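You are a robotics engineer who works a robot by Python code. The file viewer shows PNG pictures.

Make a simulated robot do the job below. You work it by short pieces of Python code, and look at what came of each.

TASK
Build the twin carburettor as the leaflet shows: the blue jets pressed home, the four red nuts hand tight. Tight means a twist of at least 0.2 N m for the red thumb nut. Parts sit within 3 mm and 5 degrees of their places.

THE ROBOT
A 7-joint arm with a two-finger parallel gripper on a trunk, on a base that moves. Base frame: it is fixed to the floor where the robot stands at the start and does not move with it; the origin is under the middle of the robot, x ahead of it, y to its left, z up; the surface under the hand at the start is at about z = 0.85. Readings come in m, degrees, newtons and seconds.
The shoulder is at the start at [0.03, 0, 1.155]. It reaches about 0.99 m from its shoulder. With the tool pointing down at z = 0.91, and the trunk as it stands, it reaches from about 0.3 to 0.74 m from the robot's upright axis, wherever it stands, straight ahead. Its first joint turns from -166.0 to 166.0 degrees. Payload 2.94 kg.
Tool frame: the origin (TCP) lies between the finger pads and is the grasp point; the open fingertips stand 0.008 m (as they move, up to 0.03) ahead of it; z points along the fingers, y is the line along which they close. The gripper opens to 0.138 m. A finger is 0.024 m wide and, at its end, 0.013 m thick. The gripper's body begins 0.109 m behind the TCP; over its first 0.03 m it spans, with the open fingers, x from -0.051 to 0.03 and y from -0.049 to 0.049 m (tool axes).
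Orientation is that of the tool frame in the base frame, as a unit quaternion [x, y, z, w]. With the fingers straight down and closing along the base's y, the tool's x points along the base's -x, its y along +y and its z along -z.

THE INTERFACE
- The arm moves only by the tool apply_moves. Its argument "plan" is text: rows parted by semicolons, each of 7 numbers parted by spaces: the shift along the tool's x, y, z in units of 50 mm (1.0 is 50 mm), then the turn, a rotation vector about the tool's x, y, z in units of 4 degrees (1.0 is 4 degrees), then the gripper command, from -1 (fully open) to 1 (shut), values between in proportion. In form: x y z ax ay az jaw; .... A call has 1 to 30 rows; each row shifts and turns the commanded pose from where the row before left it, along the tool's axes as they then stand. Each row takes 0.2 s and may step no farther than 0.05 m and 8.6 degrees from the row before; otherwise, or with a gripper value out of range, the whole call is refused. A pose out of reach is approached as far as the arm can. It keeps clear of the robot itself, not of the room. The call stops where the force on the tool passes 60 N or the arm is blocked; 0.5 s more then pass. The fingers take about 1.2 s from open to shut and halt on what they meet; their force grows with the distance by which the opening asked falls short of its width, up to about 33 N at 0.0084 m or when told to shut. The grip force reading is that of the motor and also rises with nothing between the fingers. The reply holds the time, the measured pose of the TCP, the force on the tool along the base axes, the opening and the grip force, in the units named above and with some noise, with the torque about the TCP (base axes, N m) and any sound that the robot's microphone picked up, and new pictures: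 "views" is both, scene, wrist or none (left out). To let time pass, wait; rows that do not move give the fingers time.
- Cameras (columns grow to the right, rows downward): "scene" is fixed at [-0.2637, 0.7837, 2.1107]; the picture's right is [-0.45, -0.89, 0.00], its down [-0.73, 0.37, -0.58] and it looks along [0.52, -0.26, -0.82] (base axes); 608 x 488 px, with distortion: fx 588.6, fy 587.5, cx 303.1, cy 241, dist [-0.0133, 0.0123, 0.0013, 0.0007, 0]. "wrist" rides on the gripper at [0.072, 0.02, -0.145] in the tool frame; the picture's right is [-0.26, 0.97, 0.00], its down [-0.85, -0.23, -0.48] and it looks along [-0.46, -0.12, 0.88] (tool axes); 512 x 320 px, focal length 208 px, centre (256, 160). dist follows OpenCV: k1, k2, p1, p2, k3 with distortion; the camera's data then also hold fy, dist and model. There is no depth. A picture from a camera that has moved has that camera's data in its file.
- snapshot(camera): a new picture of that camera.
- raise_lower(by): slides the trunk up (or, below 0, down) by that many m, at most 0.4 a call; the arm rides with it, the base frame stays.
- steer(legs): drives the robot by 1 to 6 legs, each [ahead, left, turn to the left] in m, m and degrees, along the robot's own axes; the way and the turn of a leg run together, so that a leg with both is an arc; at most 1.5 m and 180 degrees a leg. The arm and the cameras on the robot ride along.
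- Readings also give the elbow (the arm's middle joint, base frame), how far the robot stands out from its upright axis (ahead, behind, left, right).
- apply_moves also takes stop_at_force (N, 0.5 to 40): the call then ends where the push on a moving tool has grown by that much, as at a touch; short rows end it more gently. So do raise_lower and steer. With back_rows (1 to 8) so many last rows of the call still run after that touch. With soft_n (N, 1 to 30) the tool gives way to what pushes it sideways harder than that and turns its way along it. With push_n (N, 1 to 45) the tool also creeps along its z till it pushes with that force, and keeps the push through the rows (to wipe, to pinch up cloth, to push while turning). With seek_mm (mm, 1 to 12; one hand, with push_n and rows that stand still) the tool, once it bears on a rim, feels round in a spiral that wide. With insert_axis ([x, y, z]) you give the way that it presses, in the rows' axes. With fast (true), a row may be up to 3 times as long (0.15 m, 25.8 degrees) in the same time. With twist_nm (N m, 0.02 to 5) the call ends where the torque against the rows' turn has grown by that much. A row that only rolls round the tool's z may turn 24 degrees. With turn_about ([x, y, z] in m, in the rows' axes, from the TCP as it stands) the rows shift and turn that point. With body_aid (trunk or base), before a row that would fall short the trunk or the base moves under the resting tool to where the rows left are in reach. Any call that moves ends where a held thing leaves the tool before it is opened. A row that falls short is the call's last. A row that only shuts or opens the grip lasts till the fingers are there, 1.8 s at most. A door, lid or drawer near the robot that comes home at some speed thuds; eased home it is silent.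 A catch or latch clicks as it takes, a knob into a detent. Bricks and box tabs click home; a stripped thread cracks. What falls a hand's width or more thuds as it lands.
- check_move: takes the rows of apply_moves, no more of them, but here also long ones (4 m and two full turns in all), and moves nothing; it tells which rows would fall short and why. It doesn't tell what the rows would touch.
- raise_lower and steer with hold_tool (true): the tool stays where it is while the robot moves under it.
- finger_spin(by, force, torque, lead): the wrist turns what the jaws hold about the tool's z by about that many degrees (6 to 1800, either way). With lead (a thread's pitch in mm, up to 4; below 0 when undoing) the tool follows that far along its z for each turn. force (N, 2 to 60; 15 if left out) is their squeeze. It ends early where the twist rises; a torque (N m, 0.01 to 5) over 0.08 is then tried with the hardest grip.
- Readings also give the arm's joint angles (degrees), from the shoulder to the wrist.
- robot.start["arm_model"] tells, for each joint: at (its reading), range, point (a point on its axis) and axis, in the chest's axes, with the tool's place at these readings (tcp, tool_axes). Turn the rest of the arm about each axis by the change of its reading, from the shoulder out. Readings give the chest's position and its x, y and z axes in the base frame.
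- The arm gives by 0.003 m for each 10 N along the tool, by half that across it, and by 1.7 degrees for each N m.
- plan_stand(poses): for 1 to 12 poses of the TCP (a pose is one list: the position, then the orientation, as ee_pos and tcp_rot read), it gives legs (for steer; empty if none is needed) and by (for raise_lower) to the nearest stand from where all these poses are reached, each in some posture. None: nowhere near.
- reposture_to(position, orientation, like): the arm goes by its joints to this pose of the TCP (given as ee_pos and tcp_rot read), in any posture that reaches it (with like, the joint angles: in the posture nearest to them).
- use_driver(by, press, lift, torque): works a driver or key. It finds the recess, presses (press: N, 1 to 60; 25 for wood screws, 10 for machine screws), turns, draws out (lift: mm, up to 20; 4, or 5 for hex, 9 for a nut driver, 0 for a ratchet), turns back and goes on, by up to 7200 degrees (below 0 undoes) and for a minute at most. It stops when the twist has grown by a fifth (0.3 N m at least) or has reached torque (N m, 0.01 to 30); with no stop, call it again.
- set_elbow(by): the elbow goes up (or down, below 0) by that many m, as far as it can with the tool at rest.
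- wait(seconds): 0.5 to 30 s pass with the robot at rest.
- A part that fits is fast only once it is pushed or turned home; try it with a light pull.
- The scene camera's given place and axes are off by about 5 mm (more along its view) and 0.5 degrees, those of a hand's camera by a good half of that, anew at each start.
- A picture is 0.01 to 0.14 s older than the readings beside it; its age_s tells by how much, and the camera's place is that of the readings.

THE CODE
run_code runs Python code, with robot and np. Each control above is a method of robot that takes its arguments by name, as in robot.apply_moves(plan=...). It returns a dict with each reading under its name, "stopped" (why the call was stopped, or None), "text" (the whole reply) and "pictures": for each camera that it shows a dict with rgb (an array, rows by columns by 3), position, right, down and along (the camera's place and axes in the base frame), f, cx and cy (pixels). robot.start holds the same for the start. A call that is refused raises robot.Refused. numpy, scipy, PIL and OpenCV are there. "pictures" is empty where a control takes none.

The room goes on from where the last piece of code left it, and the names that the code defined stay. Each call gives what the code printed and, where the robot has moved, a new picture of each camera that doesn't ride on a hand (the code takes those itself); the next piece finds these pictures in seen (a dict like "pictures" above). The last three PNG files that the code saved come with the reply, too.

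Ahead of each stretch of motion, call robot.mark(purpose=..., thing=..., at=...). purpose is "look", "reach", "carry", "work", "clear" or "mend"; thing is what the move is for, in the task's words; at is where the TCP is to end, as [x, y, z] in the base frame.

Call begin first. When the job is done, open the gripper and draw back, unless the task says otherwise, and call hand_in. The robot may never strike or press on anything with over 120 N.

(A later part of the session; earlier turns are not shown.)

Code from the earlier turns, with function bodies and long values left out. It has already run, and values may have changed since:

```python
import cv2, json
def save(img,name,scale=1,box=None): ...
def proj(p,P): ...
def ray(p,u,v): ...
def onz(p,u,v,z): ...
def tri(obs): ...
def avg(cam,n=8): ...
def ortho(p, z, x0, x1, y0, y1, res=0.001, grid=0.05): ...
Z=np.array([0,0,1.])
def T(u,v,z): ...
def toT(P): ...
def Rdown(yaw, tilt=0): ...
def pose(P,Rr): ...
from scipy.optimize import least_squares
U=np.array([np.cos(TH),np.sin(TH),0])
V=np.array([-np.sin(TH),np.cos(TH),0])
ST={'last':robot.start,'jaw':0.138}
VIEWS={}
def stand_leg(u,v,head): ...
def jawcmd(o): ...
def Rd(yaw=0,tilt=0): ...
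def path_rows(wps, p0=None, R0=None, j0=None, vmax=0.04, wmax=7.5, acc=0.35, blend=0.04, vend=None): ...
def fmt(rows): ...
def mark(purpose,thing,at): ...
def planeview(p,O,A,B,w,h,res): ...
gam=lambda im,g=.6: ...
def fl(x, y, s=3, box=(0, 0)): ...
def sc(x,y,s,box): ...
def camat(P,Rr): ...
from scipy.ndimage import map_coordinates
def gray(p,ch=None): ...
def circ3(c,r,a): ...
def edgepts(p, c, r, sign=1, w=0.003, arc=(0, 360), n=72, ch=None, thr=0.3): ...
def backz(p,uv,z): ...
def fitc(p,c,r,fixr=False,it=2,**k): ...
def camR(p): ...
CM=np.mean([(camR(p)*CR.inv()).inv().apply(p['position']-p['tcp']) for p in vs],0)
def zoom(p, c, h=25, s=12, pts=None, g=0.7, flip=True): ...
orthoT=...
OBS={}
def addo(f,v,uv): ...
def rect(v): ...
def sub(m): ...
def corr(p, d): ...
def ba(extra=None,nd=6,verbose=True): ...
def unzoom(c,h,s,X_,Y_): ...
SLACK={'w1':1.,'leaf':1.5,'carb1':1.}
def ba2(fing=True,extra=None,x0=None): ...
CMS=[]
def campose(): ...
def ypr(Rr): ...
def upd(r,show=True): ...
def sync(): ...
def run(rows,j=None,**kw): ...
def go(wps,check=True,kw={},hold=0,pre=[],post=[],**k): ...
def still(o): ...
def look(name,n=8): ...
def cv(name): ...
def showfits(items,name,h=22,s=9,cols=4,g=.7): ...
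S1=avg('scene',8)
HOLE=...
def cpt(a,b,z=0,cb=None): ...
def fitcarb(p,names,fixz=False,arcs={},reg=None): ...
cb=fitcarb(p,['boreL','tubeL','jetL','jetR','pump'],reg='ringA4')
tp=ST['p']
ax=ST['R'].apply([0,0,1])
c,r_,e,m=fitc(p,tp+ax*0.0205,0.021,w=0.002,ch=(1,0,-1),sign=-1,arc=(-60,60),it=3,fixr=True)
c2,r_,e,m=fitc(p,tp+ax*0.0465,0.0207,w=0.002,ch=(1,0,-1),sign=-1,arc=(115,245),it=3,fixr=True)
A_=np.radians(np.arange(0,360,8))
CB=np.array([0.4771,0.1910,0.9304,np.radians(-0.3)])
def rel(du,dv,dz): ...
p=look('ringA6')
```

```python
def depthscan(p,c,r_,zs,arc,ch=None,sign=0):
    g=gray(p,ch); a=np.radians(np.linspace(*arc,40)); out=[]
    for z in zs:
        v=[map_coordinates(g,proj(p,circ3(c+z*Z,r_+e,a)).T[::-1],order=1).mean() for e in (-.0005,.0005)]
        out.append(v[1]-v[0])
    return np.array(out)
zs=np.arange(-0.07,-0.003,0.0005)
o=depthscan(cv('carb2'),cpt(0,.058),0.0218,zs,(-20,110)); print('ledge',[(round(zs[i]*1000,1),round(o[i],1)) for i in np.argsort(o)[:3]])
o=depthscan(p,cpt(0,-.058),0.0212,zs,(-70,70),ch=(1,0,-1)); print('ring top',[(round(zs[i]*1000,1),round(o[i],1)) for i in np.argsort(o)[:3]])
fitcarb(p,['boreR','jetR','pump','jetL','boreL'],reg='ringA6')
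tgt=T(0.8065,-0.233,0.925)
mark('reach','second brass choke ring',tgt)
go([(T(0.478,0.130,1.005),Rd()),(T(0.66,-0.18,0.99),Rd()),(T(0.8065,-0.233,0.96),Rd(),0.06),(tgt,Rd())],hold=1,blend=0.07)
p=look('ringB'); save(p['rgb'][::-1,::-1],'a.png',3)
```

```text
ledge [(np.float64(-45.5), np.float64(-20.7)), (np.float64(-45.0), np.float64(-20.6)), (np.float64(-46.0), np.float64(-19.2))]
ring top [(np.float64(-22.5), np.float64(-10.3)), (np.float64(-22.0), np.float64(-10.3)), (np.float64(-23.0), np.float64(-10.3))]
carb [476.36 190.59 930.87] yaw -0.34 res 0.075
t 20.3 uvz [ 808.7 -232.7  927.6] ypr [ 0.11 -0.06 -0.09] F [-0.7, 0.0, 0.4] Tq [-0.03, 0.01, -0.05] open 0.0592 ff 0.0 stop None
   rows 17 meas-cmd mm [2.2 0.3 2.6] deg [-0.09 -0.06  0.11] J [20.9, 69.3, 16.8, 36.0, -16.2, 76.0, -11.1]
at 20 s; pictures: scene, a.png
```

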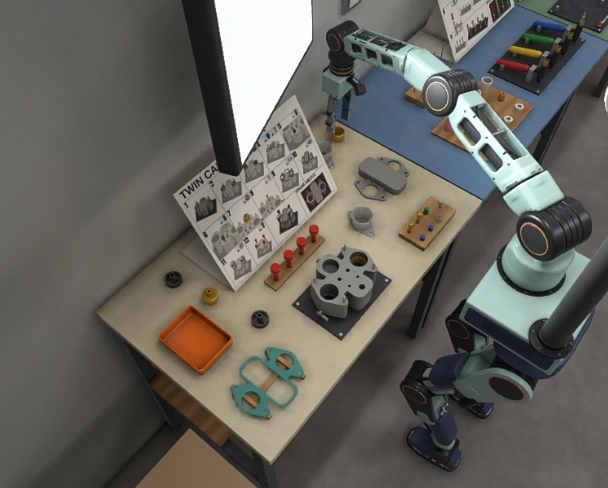

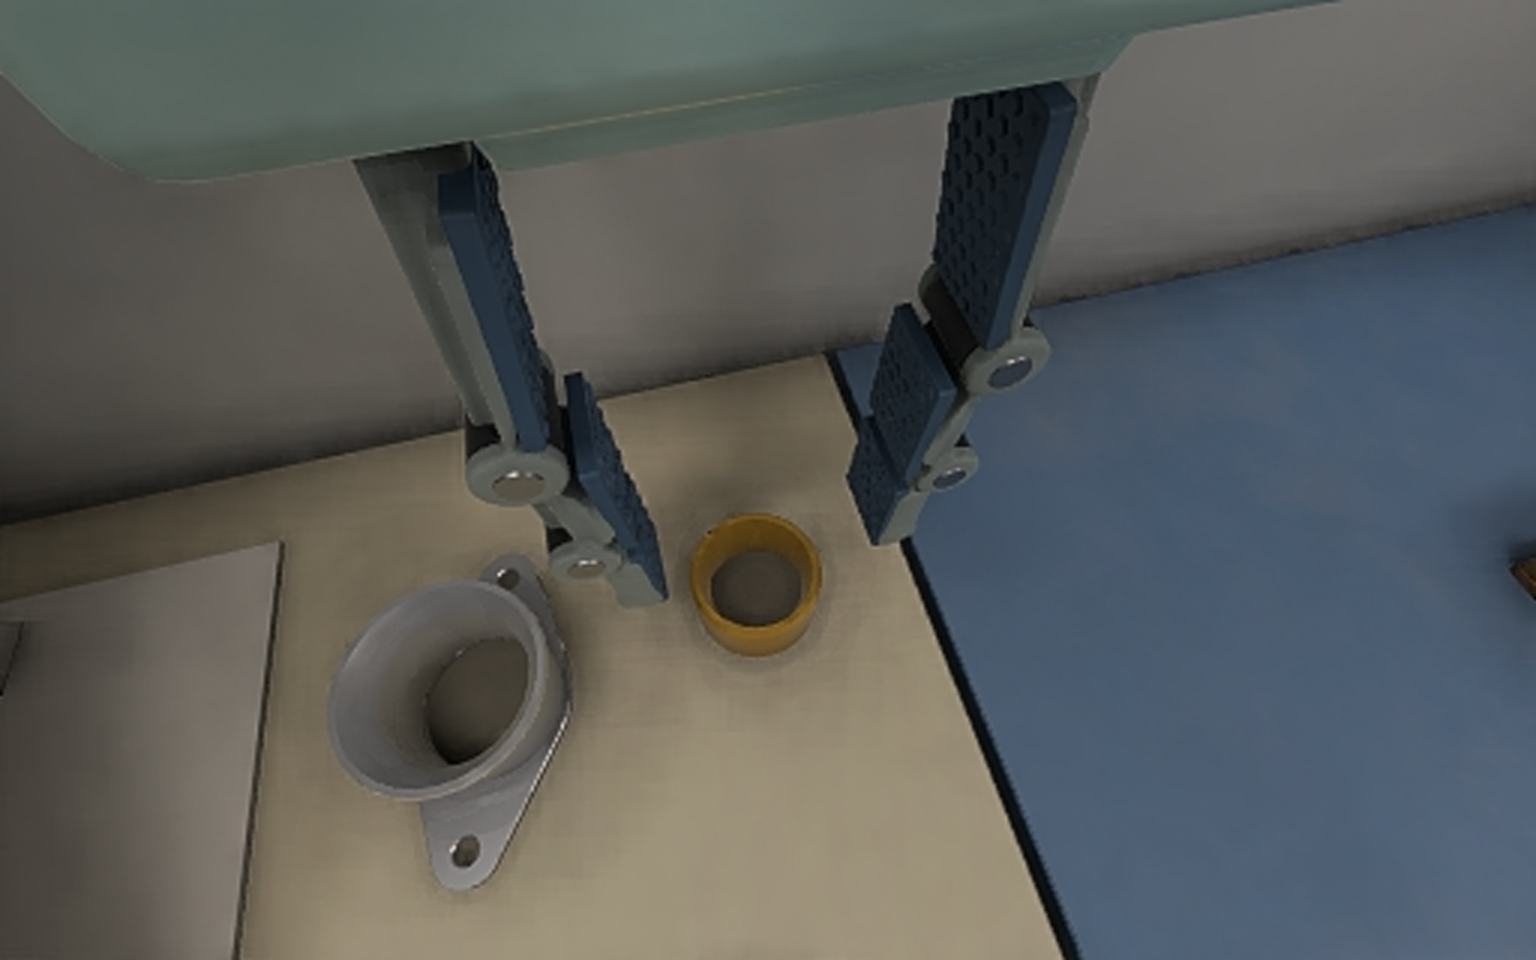

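```python
c,r_,e,m=fitc(p,T(0.8065,-0.233,0.8725),0.021,w=0.004,ch=(1,0,-1),sign=-1,arc=(-100,100),it=3); print('top',(toT(c)*1000).round(1),r_,m)
c2,r2,e,m=fitc(p,c-0.025*Z,0.0207,w=0.003,ch=(1,0,-1),sign=-1,arc=(115,245),it=3,fixr=True); print('foot',(toT(c2)*1000).round(1),m)
addo('hBn','ringB',fl(465,852)); addo('hBf','ringB',fl(508,579))
tgt=c.copy(); tgt[2]=0.892
def goto(P,Rr=None,o=None,k=0.6):
    # waypoint aimed so that the measured pose lands on P (takes part of the standing error out)
    return (np.array(P)-k*(ST['p']-ST['pc']),Rr,o)
assert np.linalg.norm((tgt-ST['p'])[:2])<0.006
mark('reach','second brass choke ring',tgt)
go([goto(tgt,Rd(),0.054)],vmax=0.02,hold=1)
print((toT(ST['p']-tgt)*1000).round(1))
p=look('ringB2')
c,r_,e,m=fitc(p,c,0.021,w=0.003,ch=(1,0,-1),sign=-1,arc=(-70,70),it=3,fixr=True); d=ST['R'].inv().apply(c-ST['p'])*1000; print('in tool',d.round(1),m)
if abs(d[0])<2.5 and abs(d[1])<3 and m<0.2: r=run([still(0.036)])
p=look('ringB3'); save(zoom(p,(256,150),70,7),'a.png')
```

```text
top [ 808.1 -230.3  872.5] 0.02113765917623705 0.07339255007911966
foot [ 808.  -229.9  847.5] 0.12477237317119055
t 21.5 uvz [ 807.7 -231.9  892. ] ypr [0.13 0.05 0.02] F [-0.1, -0.5, 0.3] Tq [-0.03, -0.02, 0.03] open 0.054 ff 0.1 stop None
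   rows 5 meas-cmd mm [ 0.9 -1.4  1.6] deg [0.02 0.05 0.13] J [20.9, 71.6, 16.3, 37.3, -16.2, 72.5, -10.8]
[-0.5 -1.6  0. ]
in tool [-0.2  0.8 19.5] 0.10615503805955218
t 22.4 uvz [ 807.7 -232.1  892.2] ypr [ 0.13  0.03 -0.02] F [-0.23, 0.0, -0.07] Tq [0.0, 0.01, -0.05] open 0.0419 ff 18.8 stop None
   rows 1 meas-cmd mm [ 0.9 -1.6  1.7] deg [-0.02  0.03  0.13] J [20.9, 71.5, 16.3, 37.4, -16.3, 72.4, -10.8]
at 22 s; pictures: scene, a.png
```

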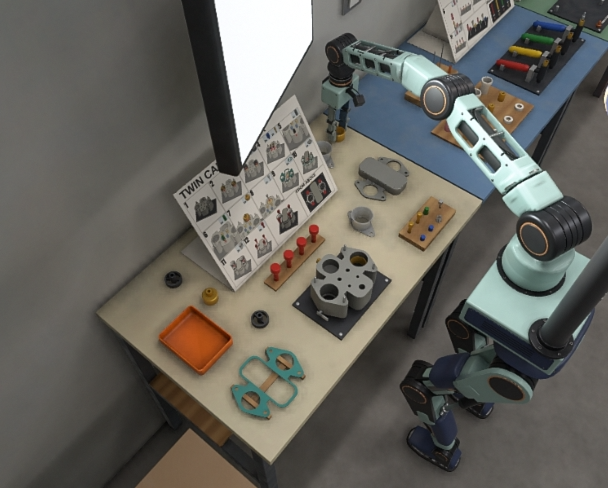

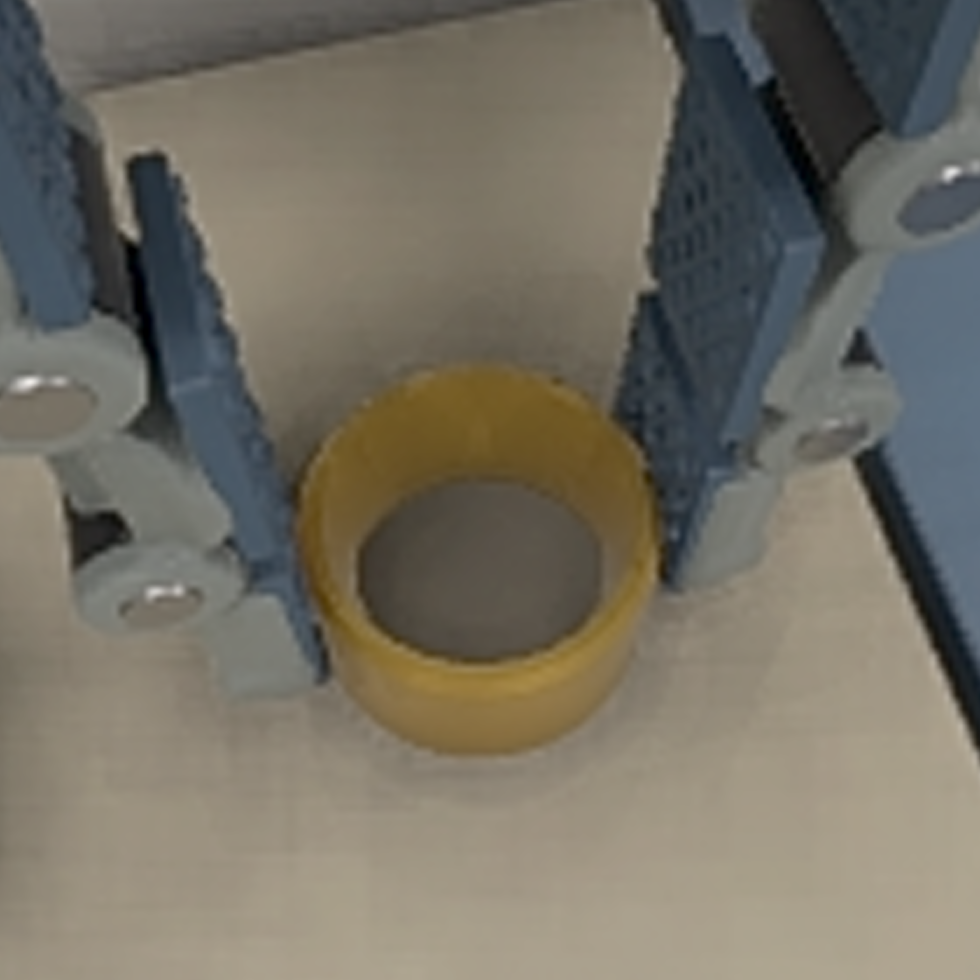

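```python
ST['pc']=ST['pc']+T(0.0005,-0.0003,0.001)
tgt=cpt(0,.058,0.0515)
mark('carry','second brass choke ring',tgt)
go([(T(0.805,-0.231,0.97),Rd()),(T(0.58,-0.14,1.02),Rd()),(cpt(0,.058,.09),Rd()),(tgt,Rd())],hold=2,blend=0.08)
p=look('ringB4'); cb=fitcarb(p,['boreR','tubeR','jetL','jetR','pump'],reg='ringB4',fixz=True)
tp=ST['p']; ax=ST['R'].apply([0,0,1])
c,r_,e,m=fitc(p,tp+ax*0.0197,0.021,w=0.002,ch=(1,0,-1),sign=-1,arc=(-60,60),it=3,fixr=True); print('top',(toT(c)*1000).round(1),m)
c2,r_,e,m=fitc(p,tp+ax*0.0447,0.0207,w=0.002,ch=(1,0,-1),sign=-1,arc=(115,245),it=3,fixr=True); print('foot',(toT(c2)*1000).round(1),m,'bore',(toT(cpt(0,.058,cb=cb))*1000).round(1))
save(p['rgb'][::-1,::-1],'b.png',3)
save(zoom(p,(256,140),45,11,np.vstack([proj(p,circ3(c,.021,A_)),proj(p,circ3(c2,.0207,A_)),proj(p,circ3(cpt(0,.058,cb=cb),.0218,A_))])),'a.png')
```

```text
t 26.9 uvz [477.7 250.  978.7] ypr [ 0.13  0.05 -0.01] F [-0.27, 0.42, -0.62] Tq [-0.01, 0.03, -0.01] open 0.0419 ff 19.6 stop None
   rows 22 meas-cmd mm [ 0.3  1.  -3.2] deg [-0.01  0.05  0.13] J [-15.1, 26.5, 31.6, 111.3, -18.7, 47.3, 56.6]
carb [477.33 189.98 930.4 ] yaw -0.36 res 0.09
top [478.2 249.4 959. ] 0.10207661589640461
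foot [477.  249.4 934. ] 0.13893442297831932 bore [477.7 248.  930.4]
at 27 s; pictures: scene, b.png, a.png
```

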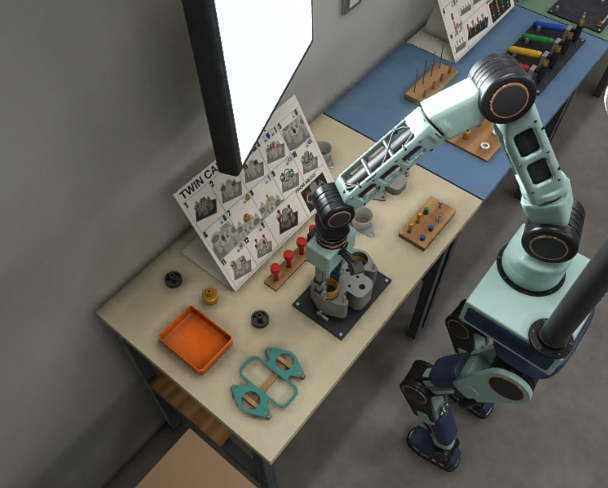

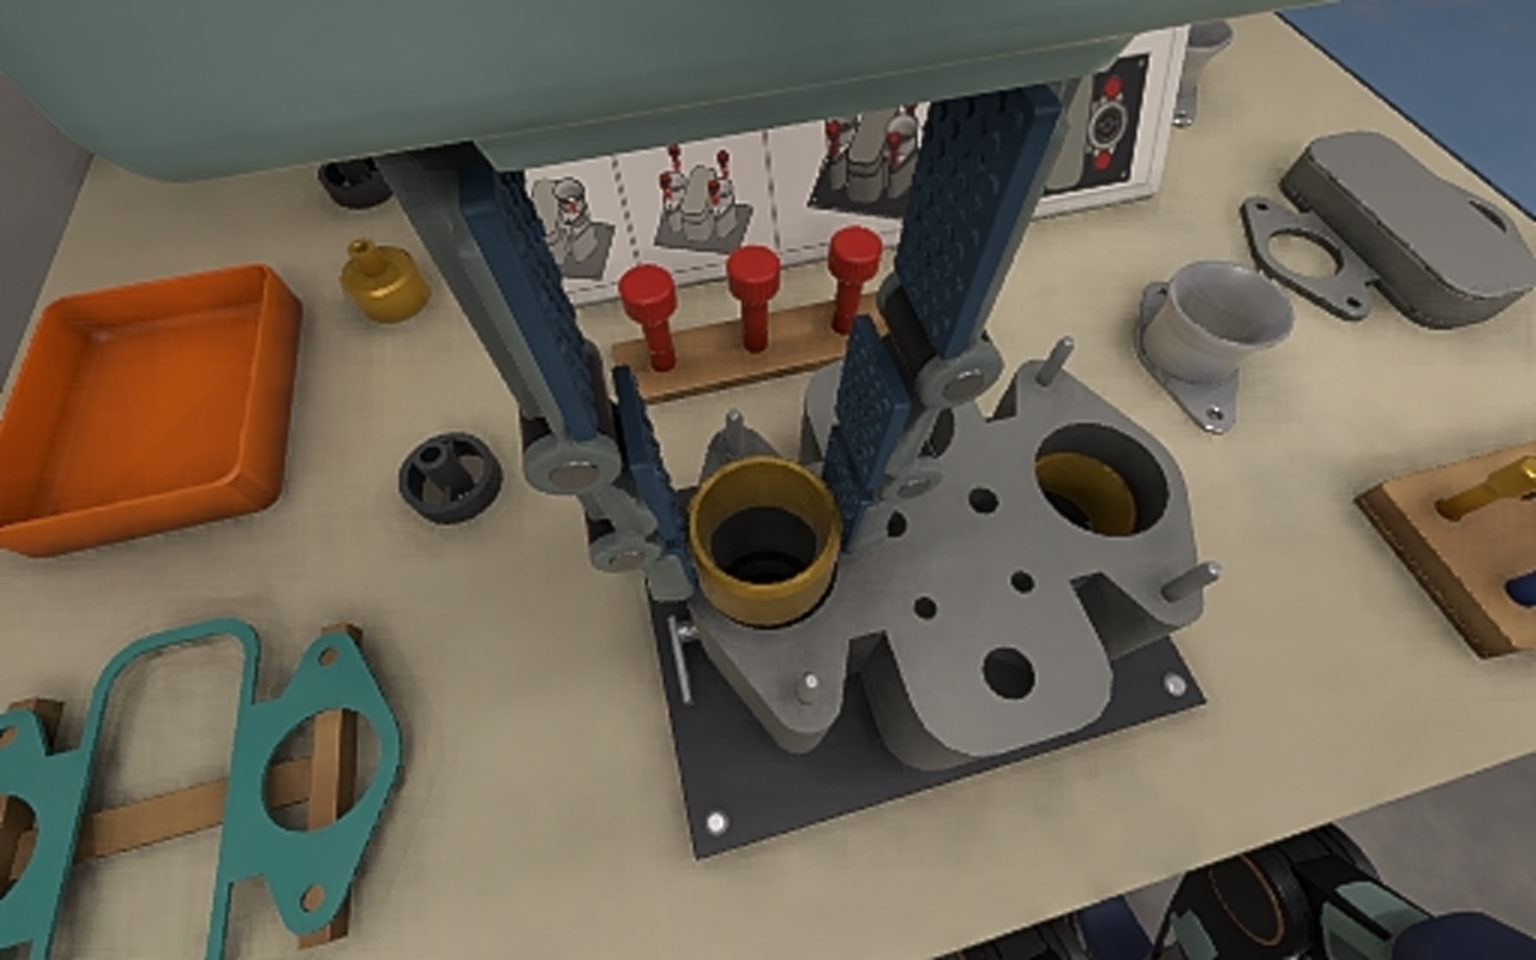

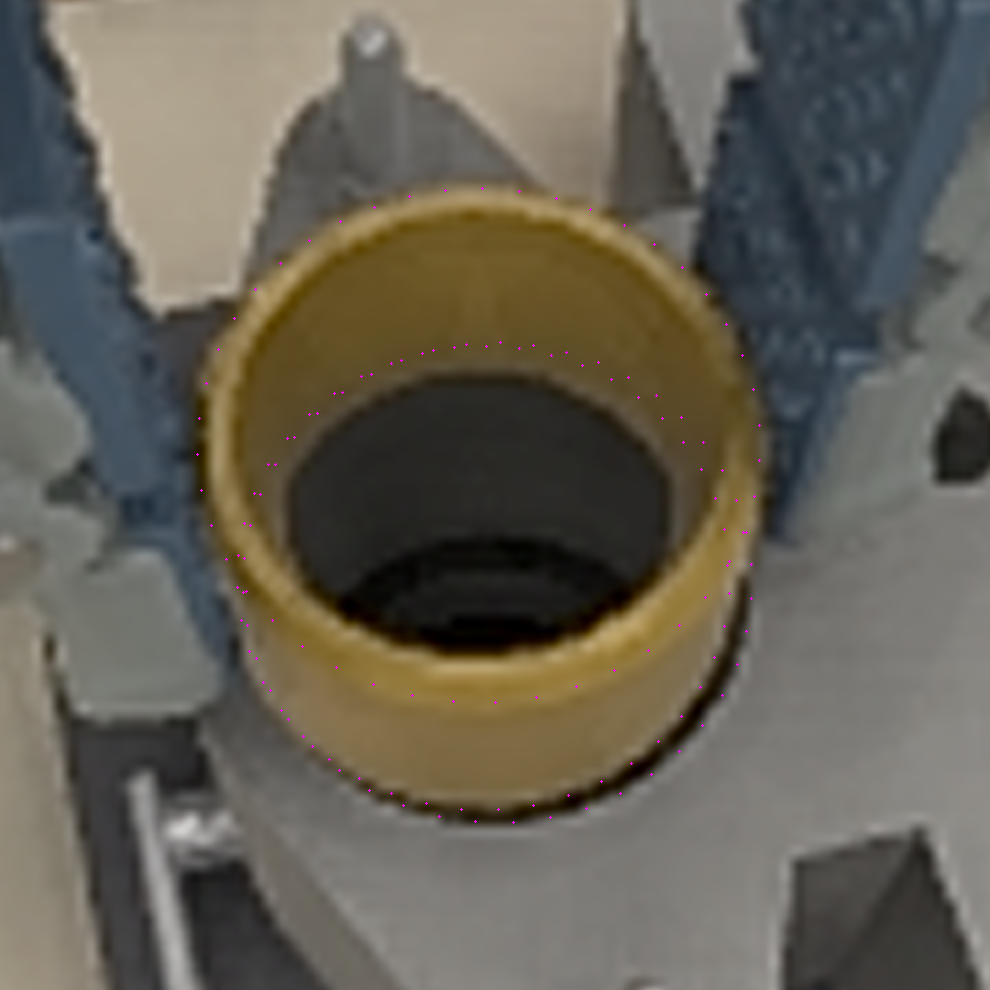

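```python
a=np.array([c[0] for c in CMS]); b=np.degrees([c[1] for c in CMS]); print('CM',(a.mean(0)*1000).round(2),(a.std(0)*1000).round(2),(CM*1000).round(2),'rot',b.mean(0).round(3),b.std(0).round(3),len(a))
cb=fitcarb(p,['boreR','tubeR','jetL','jetR','pump','boreL'],arcs={'boreL':(170,250)}); print((toT(cpt(0,.058,cb=cb))*1000).round(1))
mark('carry','second brass choke ring',ST['p']+T(0.2,-1.2,-16)/1000)
r=go([(rel(0.2,-1.1,-1.5),),(rel(0.2,-1.1,-16),)],blend=0.001,vmax=0.005,acc=0.5,kw=dict(stop_at_force=6))
if ST['p'][2]<0.967:
    mark('clear','second brass choke ring',ST['p']); run([still(0.056)])
p=look('ringB5'); save(zoom(p,(256,150),70,7),'a.png')
o=depthscan(p,cpt(0,.058),0.0212,zs,(-70,70),ch=(1,0,-1)); print('ring top',[(round(zs[i]*1000,1),round(o[i],1)) for i in np.argsort(o)[:3]])
```

```text
CM [  72.2    19.54 -144.  ] [0.75 0.79 0.47] [  72.7    19.82 -143.5 ] rot [0.03  0.048 0.007] [0.077 0.072 0.064] 11
carb [477.28 190.12 930.67] yaw -0.39 res 0.08
[477.7 248.1 930.7]
t 28.2 uvz [476.5 249.8 965.7] ypr [ 0.16 -0.14  0.29] F [-0.2, 3.1, -0.1] Tq [0.04, -0.02, -0.04] open 0.0419 ff 19.5 stop None
   rows 5 meas-cmd mm [-1.2  1.9 -0.2] deg [ 0.29 -0.13  0.16] J [-15.5, 27.5, 30.8, 112.4, -19.6, 45.0, 57.2]
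t 29.2 uvz [475.2 247.7 964.4] ypr [ 0.13 -0.02 -0.01] F [0.12, 1.53, 0.74] Tq [0.0, 0.0, 0.0] open 0.0562 ff 0.1 stop None
   rows 1 meas-cmd mm [-2.4 -0.2 -1.5] deg [-0.01 -0.02  0.13] J [-15.6, 27.5, 30.8, 112.6, -19.7, 44.9, 57.3]
ring top [(np.float64(-21.5), np.float64(-11.7)), (np.float64(-22.0), np.float64(-11.7)), (np.float64(-21.0), np.float64(-11.5))]
at 29 s; pictures: scene, a.png
```

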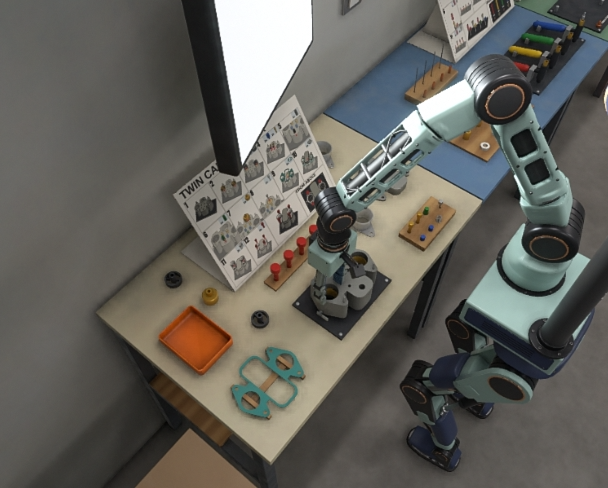

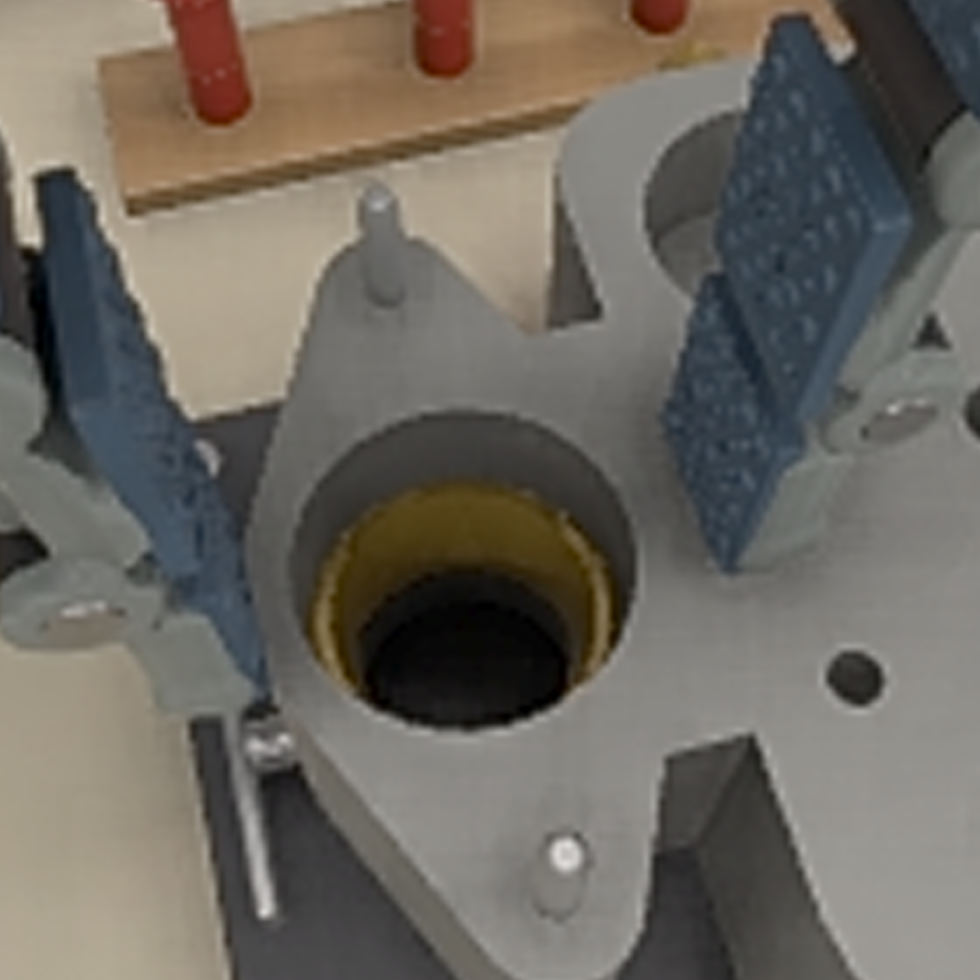

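```python
fitcarb(p,['boreL','boreR','jetL','jetR','pump','tubeR'],reg='ringB5')
addo('hA','ringA4',fl(1000,467)); addo('hA','ringB4',fl(1214,414)); addo('cNL','ringA4',fl(1165,347)); addo('cFL','ringA4',fl(1089,244)); addo('cNL','ringB4',fl(1353,302)); addo('cFL','ringB4',fl(1262,206))
addo('scNR','ringA4',fl(901,764)); addo('scNR','ringB4',fl(1175,685)); addo('scNL','ringA4',fl(392,917)); addo('scNL','ringB4',fl(716,823)); addo('scNL','carb2',fl(532,942))
for v in ('ringA','ringA4','ringB4','ringA6','ringB5','ringB'): SLACK[v]=0.4
D,X=ba2()
for f in X:
    if f[0]!='L': print(f,(toT(X[f])*1000).round(1))
Xb,e=tri([(cv('ringA4'),*fl(156,519)),(cv('ringB4'),*fl(434,455)),(cv('w1'),*fl(95,803))]); print('booA top',toT(Xb).round(4),e)
ims=[zoom(cv(v),proj(cv(v),Xb-0.018*Z),28,9,g=.45) for v in ('w1','ringA4','ringB4')]
save(np.hstack(ims),'a.png')
save(np.hstack([orthoT(cv(v),0.8605,Xb@U-.035,Xb@U+.035,Xb@V-.035,Xb@V+.035,0.00014,grid=0.01,g=.45) for v in ('w1','ringA4','ringB4')]),'b.png')
```

```text
carb [476.24 191.02 931.15] yaw -0.37 res 0.088
d [-4.1  -2.09  6.51  0.83 -0.63  3.87] sd [0.55 0.31 1.15 0.76 1.59 0.91] pad [0.44 0.08 0.02 2.52] rms 0.086
[[0.6, -1.3], [0.6, -0.8], [-0.4, 0.4], [-0.7, 0.9], [-0.5, -0.0], [-0.6, -0.5], [0.2, 0.3], [0.9, 0.4]]
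  carb2 [ 0.06 -0.04 -0.02 -0.06  0.06 -0.06]
  leaf [-0.36 -0.42  1.21  0.81 -0.52  0.72]
  ringA [-0.05 -0.06 -0.96  0.4  -0.53 -0.05]
  ringA4 [ 0.17 -0.08  0.45  0.09  0.83  1.81]
  ringA6 [-0.67  0.23 -0.05 -0.28 -0.36  0.03]
  ringB4 [ 0.04  0.58  0.1  -0.08 -0.13  0.11]
  ringB5 [-0.68  0.02  0.02 -0.1  -0.29 -0.2 ]
  w0 [-0.01 -0.    0.01  0.06  0.03 -0.03]
  w1 [ 0.14  0.35 -0.66 -0.38 -0.4   1.08]
scFR [541.   95.3 853.3]
hA [ 5.233e+02 -8.000e-01  8.512e+02]
cFL [ 652.6 -121.4  852.7]
cNL [ 568.7 -120.6  852.8]
cFR [ 650.8 -236.9  853.3]
cNR [ 567.8 -237.2  851.7]
j1 [405.4 -59.  875.2]
j2 [405.3 -98.8 875.2]
t1 [445.  -59.1 900.2]
t2 [444.6 -99.2 899.9]
gr [ 444.6 -138.7  882.4]
nd [ 425.8 -178.   889.1]
rB [ 805.8 -232.8  875.2]
tubeL [479.  207.1 931.2]
tubeR [478.6 175.1 931.5]
float [516.8 190.9 930.9]
boreL [477.2 249.2 931.2]
boreR [476.5 133.  931.4]
jetL [449.9 207.2 931.4]
jetR [449.7 175.2 931.5]
pump [425.8 191.4 931.4]
scNR [410.8  96.3 854.4]
scNL [412.2 286.3 853.8]
booA top [0.5824 0.3714 0.8791] [0.9, 0.1, 1.0]
at 29 s; pictures: a.png, b.png
```

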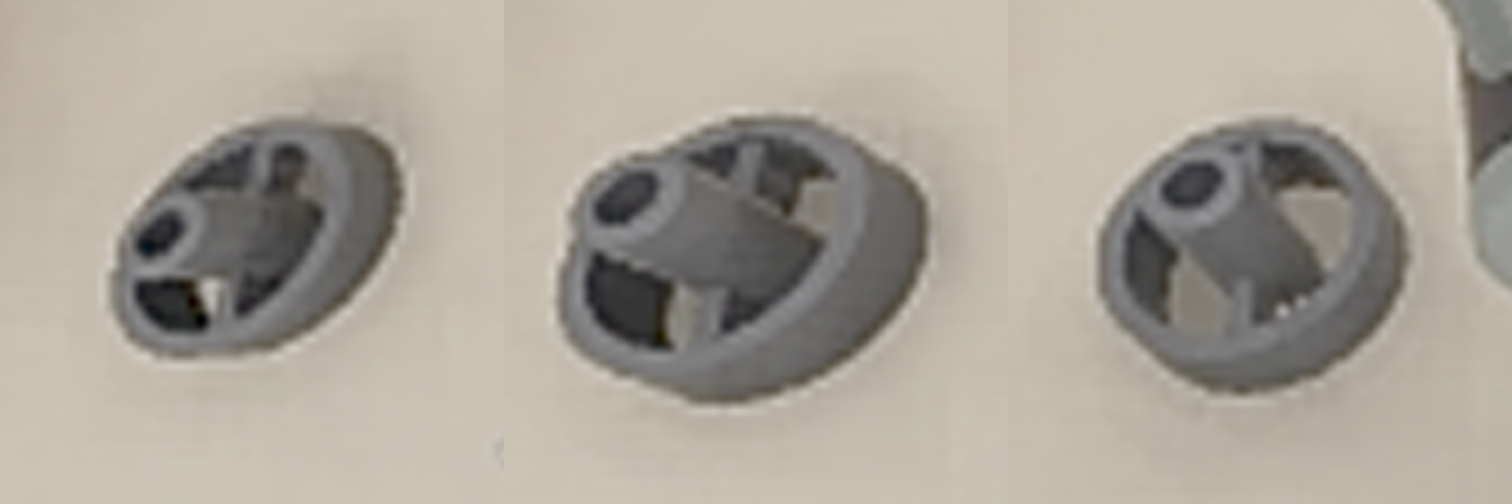

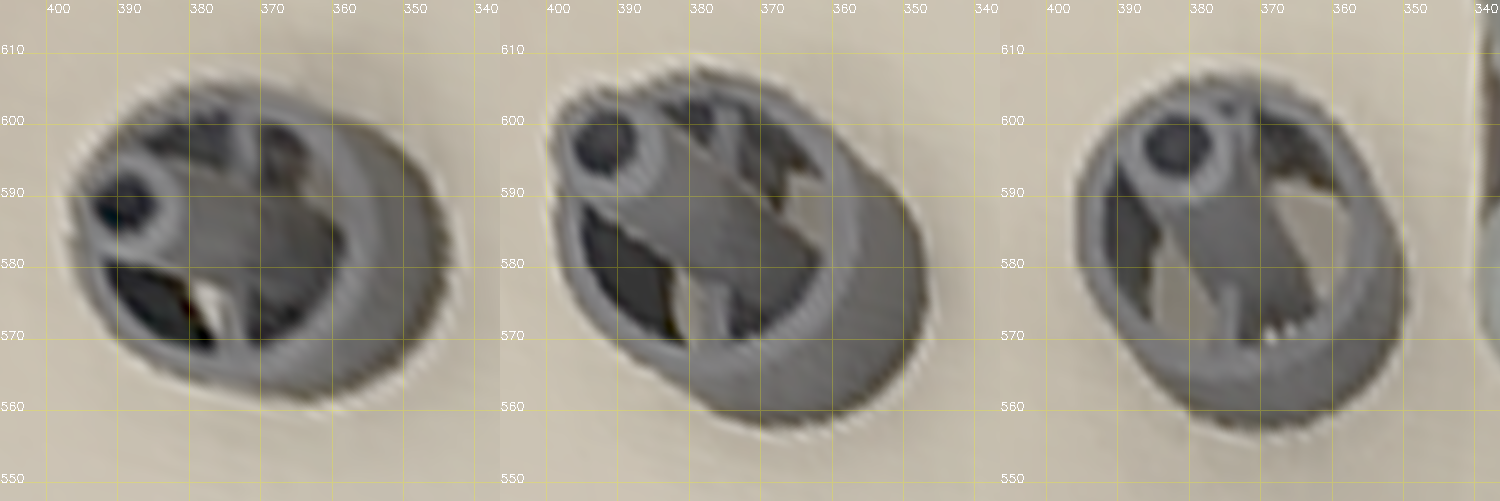

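```python
CB=np.array([0.4768,0.1911,0.9313,np.radians(-0.35)])
ST['pc']=ST['pc']+T(-0.001,0,-0.001)
tgt=T(0.5824,0.3714,0.922)
mark('reach','first black insert',tgt)
go([(T(0.477,0.25,1.005),Rd(),0.045),(T(0.5824,0.3714,0.99),Rd(45),0.03),(tgt,Rd(45))],hold=1,blend=0.04)
p=look('booA'); save(p['rgb'][::-1,::-1],'a.png',3)
save(orthoT(p,0.8645,.5824-.035,.5824+.035,.3714-.035,.3714+.035,0.0001,grid=0.01,g=.45),'b.png')
```

```text
t 31.9 uvz [583.7 371.7 920.2] ypr [ 4.521e+01 -1.000e-01  4.000e-02] F [0.2, -0.2, 0.8] Tq [-0.01, 0.01, -0.03] open 0.0297 ff 0.0 stop None
   rows 11 meas-cmd mm [ 1.3  0.3 -1.8] deg [ 0.1  -0.05  0.21] J [-22.7, 54.9, 35.4, 74.6, -33.0, 60.6, 17.4]
at 32 s; pictures: scene, a.png, b.png
```

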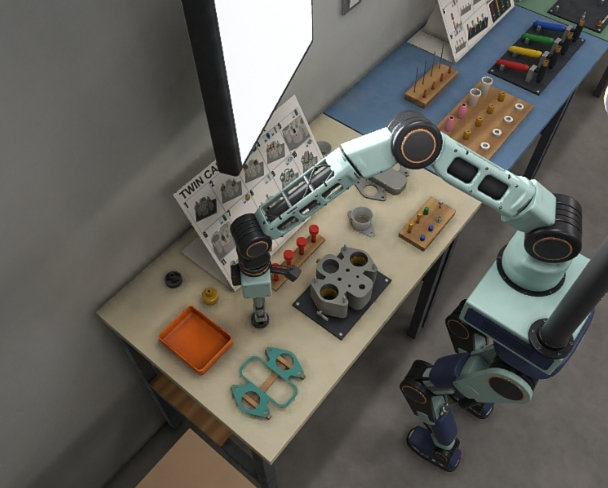

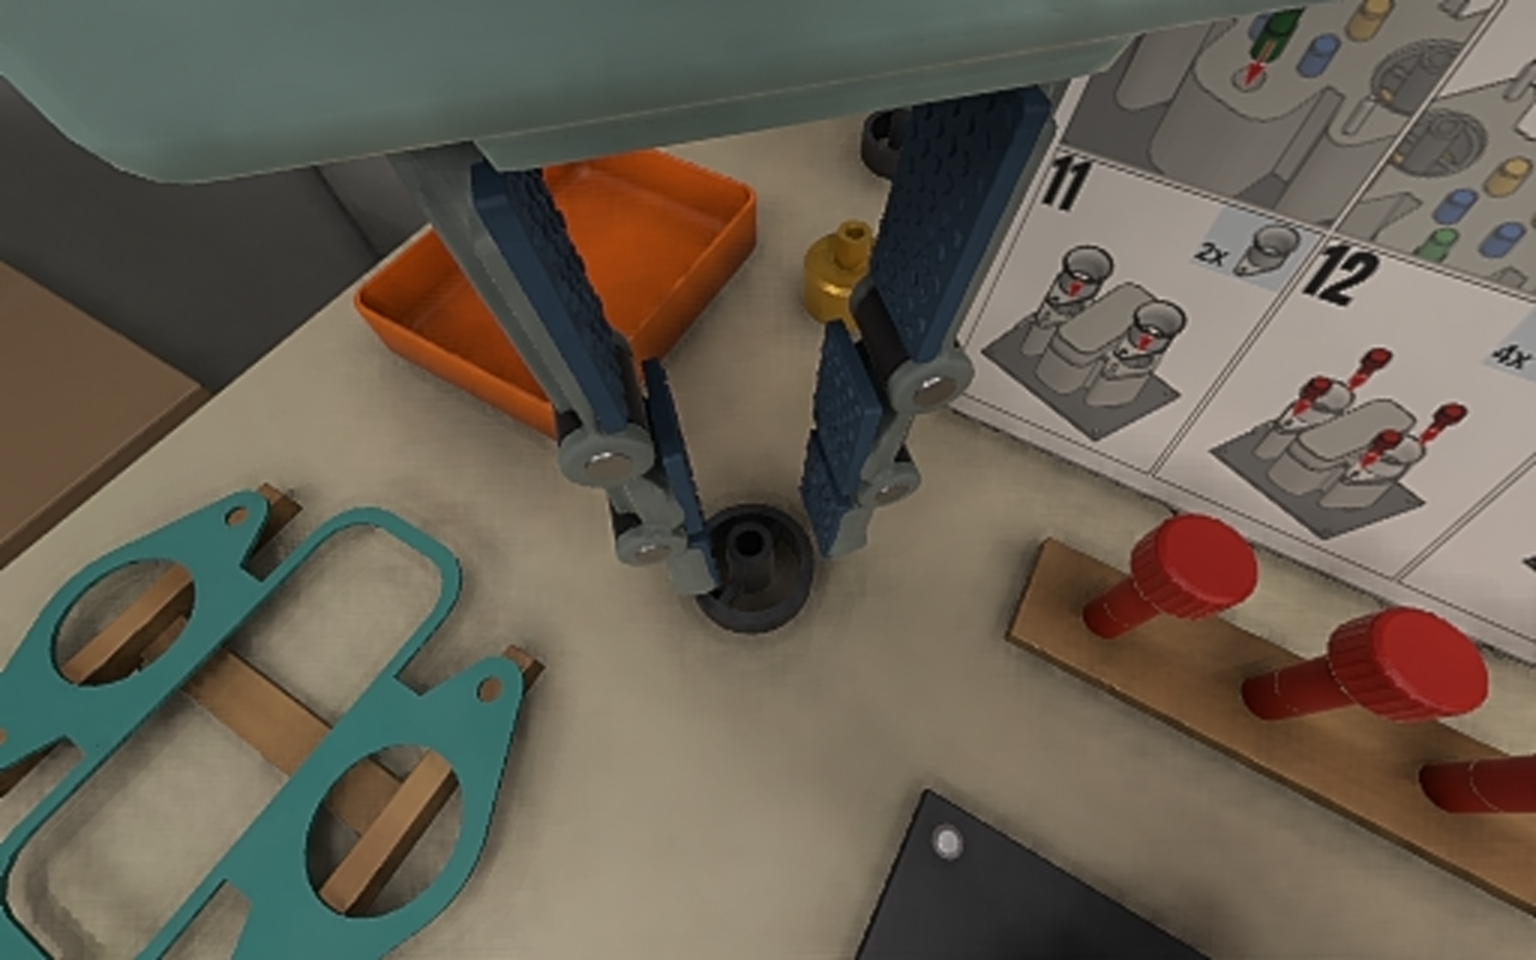

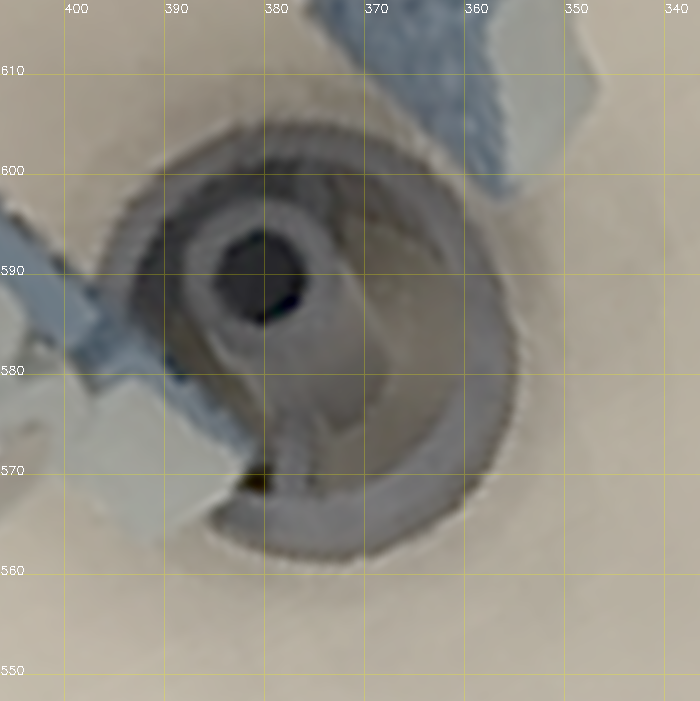

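```python
ob=[]
for v,q in (('ringA4',(156,519)),('ringB4',(434,455)),('booA',(750,543))):
    c,r_,e,m=fitc(cv(v),onz(cv(v),*fl(*q),0.879),0.004,w=0.002,it=3,n=36); ob.append((cv(v),*proj(cv(v),c))); addo('bA',v,proj(cv(v),c)); print(v,r_,m)
Xb,e=tri(ob); print(toT(Xb).round(4),e)
for z in (0.863,0.865,0.867):
    c,r_,e,m=fitc(p,np.r_[Xb[:2],z],0.021,w=0.003,arc=(-60,70),it=3); print(toT(c).round(4),r_,m)
for z in (0.848,0.850):
    c,r_,e,m=fitc(p,np.r_[Xb[:2],z],0.021,w=0.003,arc=(160,270),it=3,fixr=True); print(toT(c).round(4),r_,m)
def barangle(views,c,zt,a0):
    ims=[]
    for v in views:
        q=toT(c); im=orthoT(cv(v),zt,q[0]-.025,q[0]+.025,q[1]-.025,q[1]+.025,0.0001,grid=0,g=.4)
        im=cv2.normalize(np.minimum(im.mean(2),np.percentile(im.mean(2),55)),None,0,255,cv2.NORM_MINMAX).astype(np.uint8); im=np.dstack([im]*3)
        for s in np.arange(-.024,.0241,.003):
            cv2.circle(im,(int(250-s*np.sin(np.radians(a0))/1e-4),int(250-s*np.cos(np.radians(a0))/1e-4)),2,(255,0,255),-1)
        ims.append(im)
    return np.hstack(ims)
save(barangle(['ringA4','ringB4','booA'],Xb,0.8655,-2.5),'a.png')
```

```text
ringA4 0.00417476424990591 0.17606855220416187
ringB4 0.004235505646707979 0.13479844564209548
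booA 0.004377861442996054 0.0801304376068365
[0.5856 0.3763 0.8764] [0.5, 1.7, 1.2]
[0.5849 0.3771 0.863 ] 0.021139655817074453 0.08377643850990962
[0.5843 0.3767 0.865 ] 0.020922656330586428 0.08315085655782178
[0.5836 0.3762 0.867 ] 0.020705166759481974 0.08241702945360231
[0.5854 0.3773 0.848 ] 0.021 0.07367408945866023
[0.585  0.3771 0.85  ] 0.021 0.06650225072844101
at 32 s; pictures: a.png
```

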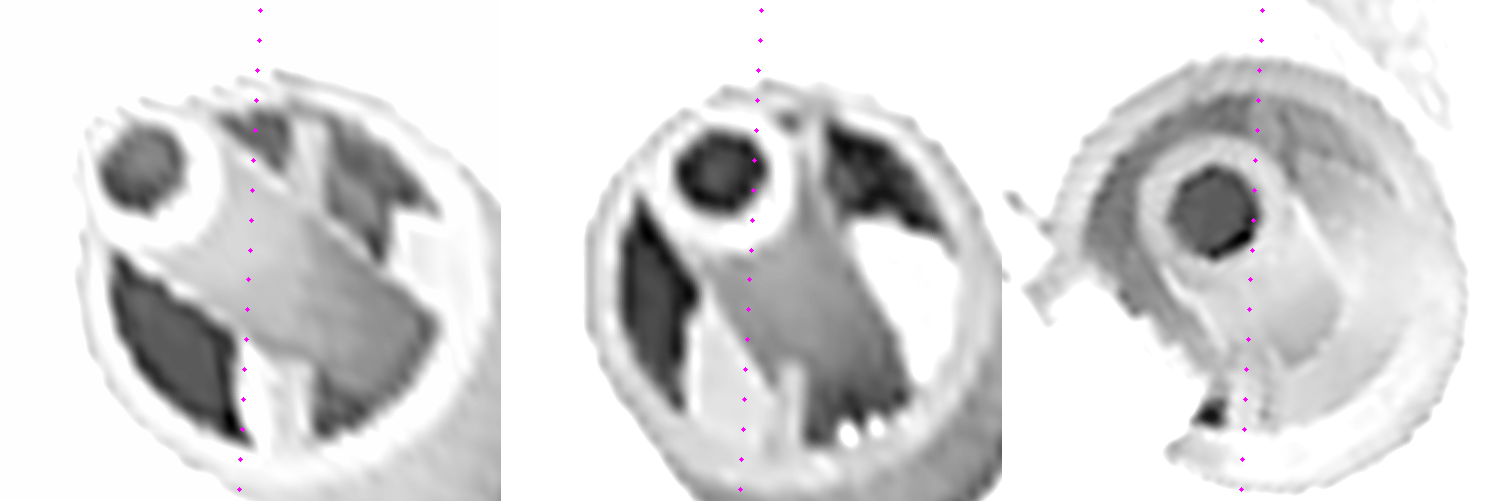

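```python
def rep(name,obs):
    X_,e=tri([(cv(v),*uv) for v,uv in obs.items() if v!='booA']); q=onz(cv('booA'),*obs['booA'],X_[2]); print(name,(toT(X_)*1000).round(1),e,'booA diff',(toT(q-X_)*1000).round(1))
F={'floatT':{'ringA4':fl(123,293),'ringB4':fl(360,246),'leaf':fl(254,862),'booA':fl(856,231)},
'gFR':{'carb2':fl(165,765),'ringA4':fl(15,735),'ringB4':fl(328,656),'booA':fl(489,688)},
'n1':{'carb2':fl(500,387),'ringA4':fl(382,340),'ringB4':fl(647,285),'w1':fl(266,666),'booA':fl(1207,562)},
'n2':{'carb2':fl(609,365),'ringB4':fl(753,266),'w1':fl(355,645),'booA':fl(1429,660)}}
for k,o in F.items(): rep(k,o)
print('scFL',toT(onz(p,*fl(947,842),0.8538)).round(4),'expected',(0.5424,0.2853))
S2=avg('scene',8)
save(np.hstack([S1['rgb'][290:350,230:290],S2['rgb'][290:350,230:290]]),'a.png',10)
print(robot.snapshot(camera='wrist')['pictures']['wrist']['position'],VIEWS['booA']['position'])
```

```text
floatT [718.8 404.4 887. ] [0.7, 1.3, 1.0] booA diff [-1.4  1.5  0. ]
gFR [509.3 420.3 864.3] [0.7, 0.5, 0.5] booA diff [1.8 3.5 0. ]
n1 [626.2 263.7 910.4] [0.4, 1.5, 0.2, 1.8] booA diff [-0.2  4.1  0. ]
n2 [626.  214.1 909.1] [1.2, 0.4, 1.5] booA diff [1.5 3.4 0. ]
scFL [0.5429 0.2882 0.8538] expected (0.5424, 0.2853)
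[0.3332 0.5187 1.0636] [0.3332 0.5187 1.0636]
at 32 s; pictures: a.png
```

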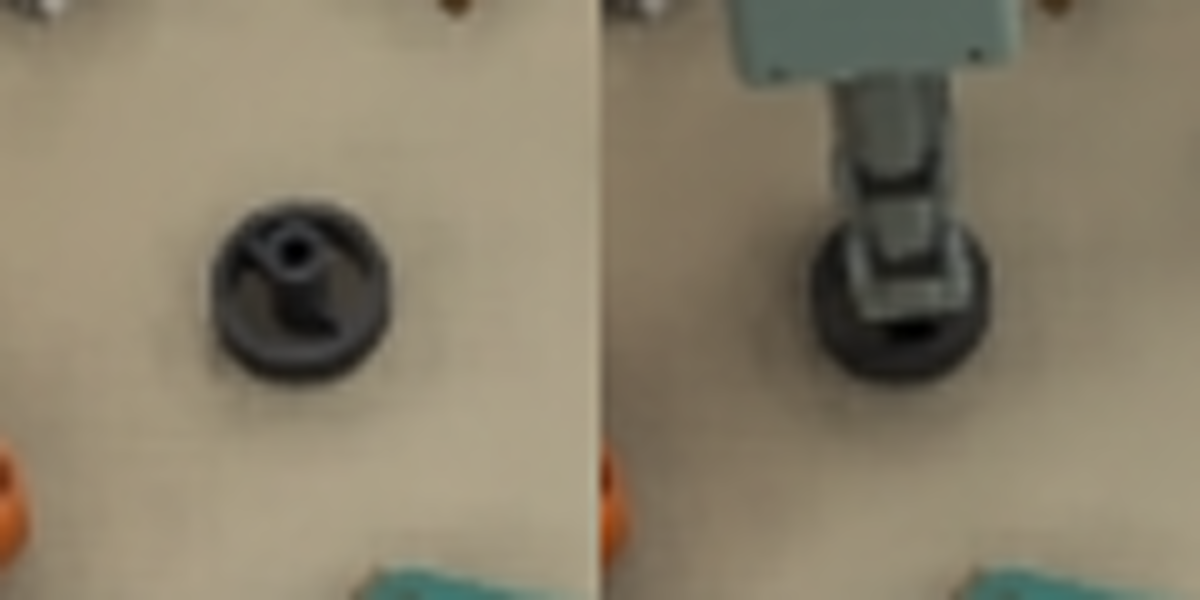

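```python
for k,o in F.items():
    for v,uv in o.items():
        if k in('gFR',): addo(k,v,uv)
def refine(f,v,uv,z,r_,**k):
    q=cv(v); c,r2,e,m=fitc(q,onz(q,*uv,z),r_,it=3,**k); addo(f,v,proj(q,c)); return (q,c,r2,f+' '+v)
items=[]
for v,uv in F['gFR'].items():
    if v!='ringA4': items.append(refine('gFR',v,uv,0.8643,0.0037,w=0.002,ch=(1,-1,0),sign=-1,n=36))
del OBS['gFR']['ringA4']
for f in ('n1','n2'):
    for v,uv in F[f].items(): items.append(refine(f,v,uv,0.910,0.0115,w=0.002,ch=(1,0,0),sign=0,n=72))
addo('scFL','booA',fl(947,842)); addo('scFL','w1',fl(278,835))
for v,uv in F['floatT'].items(): items.append(refine('floatT',v,uv,0.887,0.003,w=0.0015,n=36))
showfits(items,'a.png',h=14,s=10,cols=5)
SLACK['booA']=0.4
_,X1=ba2(False); D2,X2=ba2()
```

```text
d [-1.82  0.9   6.11  2.83  0.54  2.06] sd [0.58 0.64 2.18 0.71 1.62 1.17] pad [ 0.  0.  0. -0.] rms 0.096
  booA [ 0.06  0.    0.   -0.02 -0.11  0.28]
  carb2 [ 0.04 -0.03 -0.01 -0.14  0.07 -0.06]
  leaf [-0.27 -0.07  0.58  1.06 -0.01 -1.26]
  ringA [-0.33 -0.05 -1.24  0.46 -1.04 -0.25]
  ringA4 [ 0.08 -0.02  0.56  0.3   0.79  2.41]
  ringA6 [-0.76  0.19 -0.04 -0.23 -0.35  0.04]
  ringB4 [ 0.19  0.56  0.1  -0.07 -0.07  0.04]
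  ringB5 [-0.5  -0.02  0.02 -0.02 -0.27 -0.18]
  w0 [ 0.01 -0.01  0.01  0.09  0.06 -0.02]
  w1 [-0.08  0.93 -0.39 -0.91 -0.94  1.34]
d [-2.47 -1.32  3.47  2.17 -0.5   3.9 ] sd [0.58 0.35 1.32 0.71 1.37 0.84] pad [0.69 1.56 0.1  3.07] rms 0.097
[[0.4, -1.1], [0.4, -0.4], [-0.9, 0.6], [-1.2, 1.2], [-0.6, 0.1], [-0.7, -0.3], [0.1, 0.2], [0.9, 0.4]]
  booA [ 0.97 -0.09 -0.02  0.19  0.12  0.57]
  carb2 [ 0.04 -0.02 -0.01 -0.2   0.07 -0.08]
  leaf [-1.43 -0.31  1.14  1.63 -0.95 -1.22]
  ringA [-0.11 -0.05 -0.96  0.52 -0.69 -0.26]
  ringA4 [ 0.11 -0.01  0.62  0.27  1.02  2.32]
  ringA6 [-0.67  0.21 -0.02 -0.23 -0.33  0.04]
  ringB4 [ 0.11  0.81  0.05 -0.13 -0.04 -0.18]
  ringB5 [-0.65  0.11  0.07 -0.25 -0.26 -0.25]
  w0 [-0.01 -0.02  0.01  0.11  0.01 -0.  ]
  w1 [ 0.18  0.61 -0.52 -0.72 -0.57  1.41]
at 32 s; pictures: a.png
```

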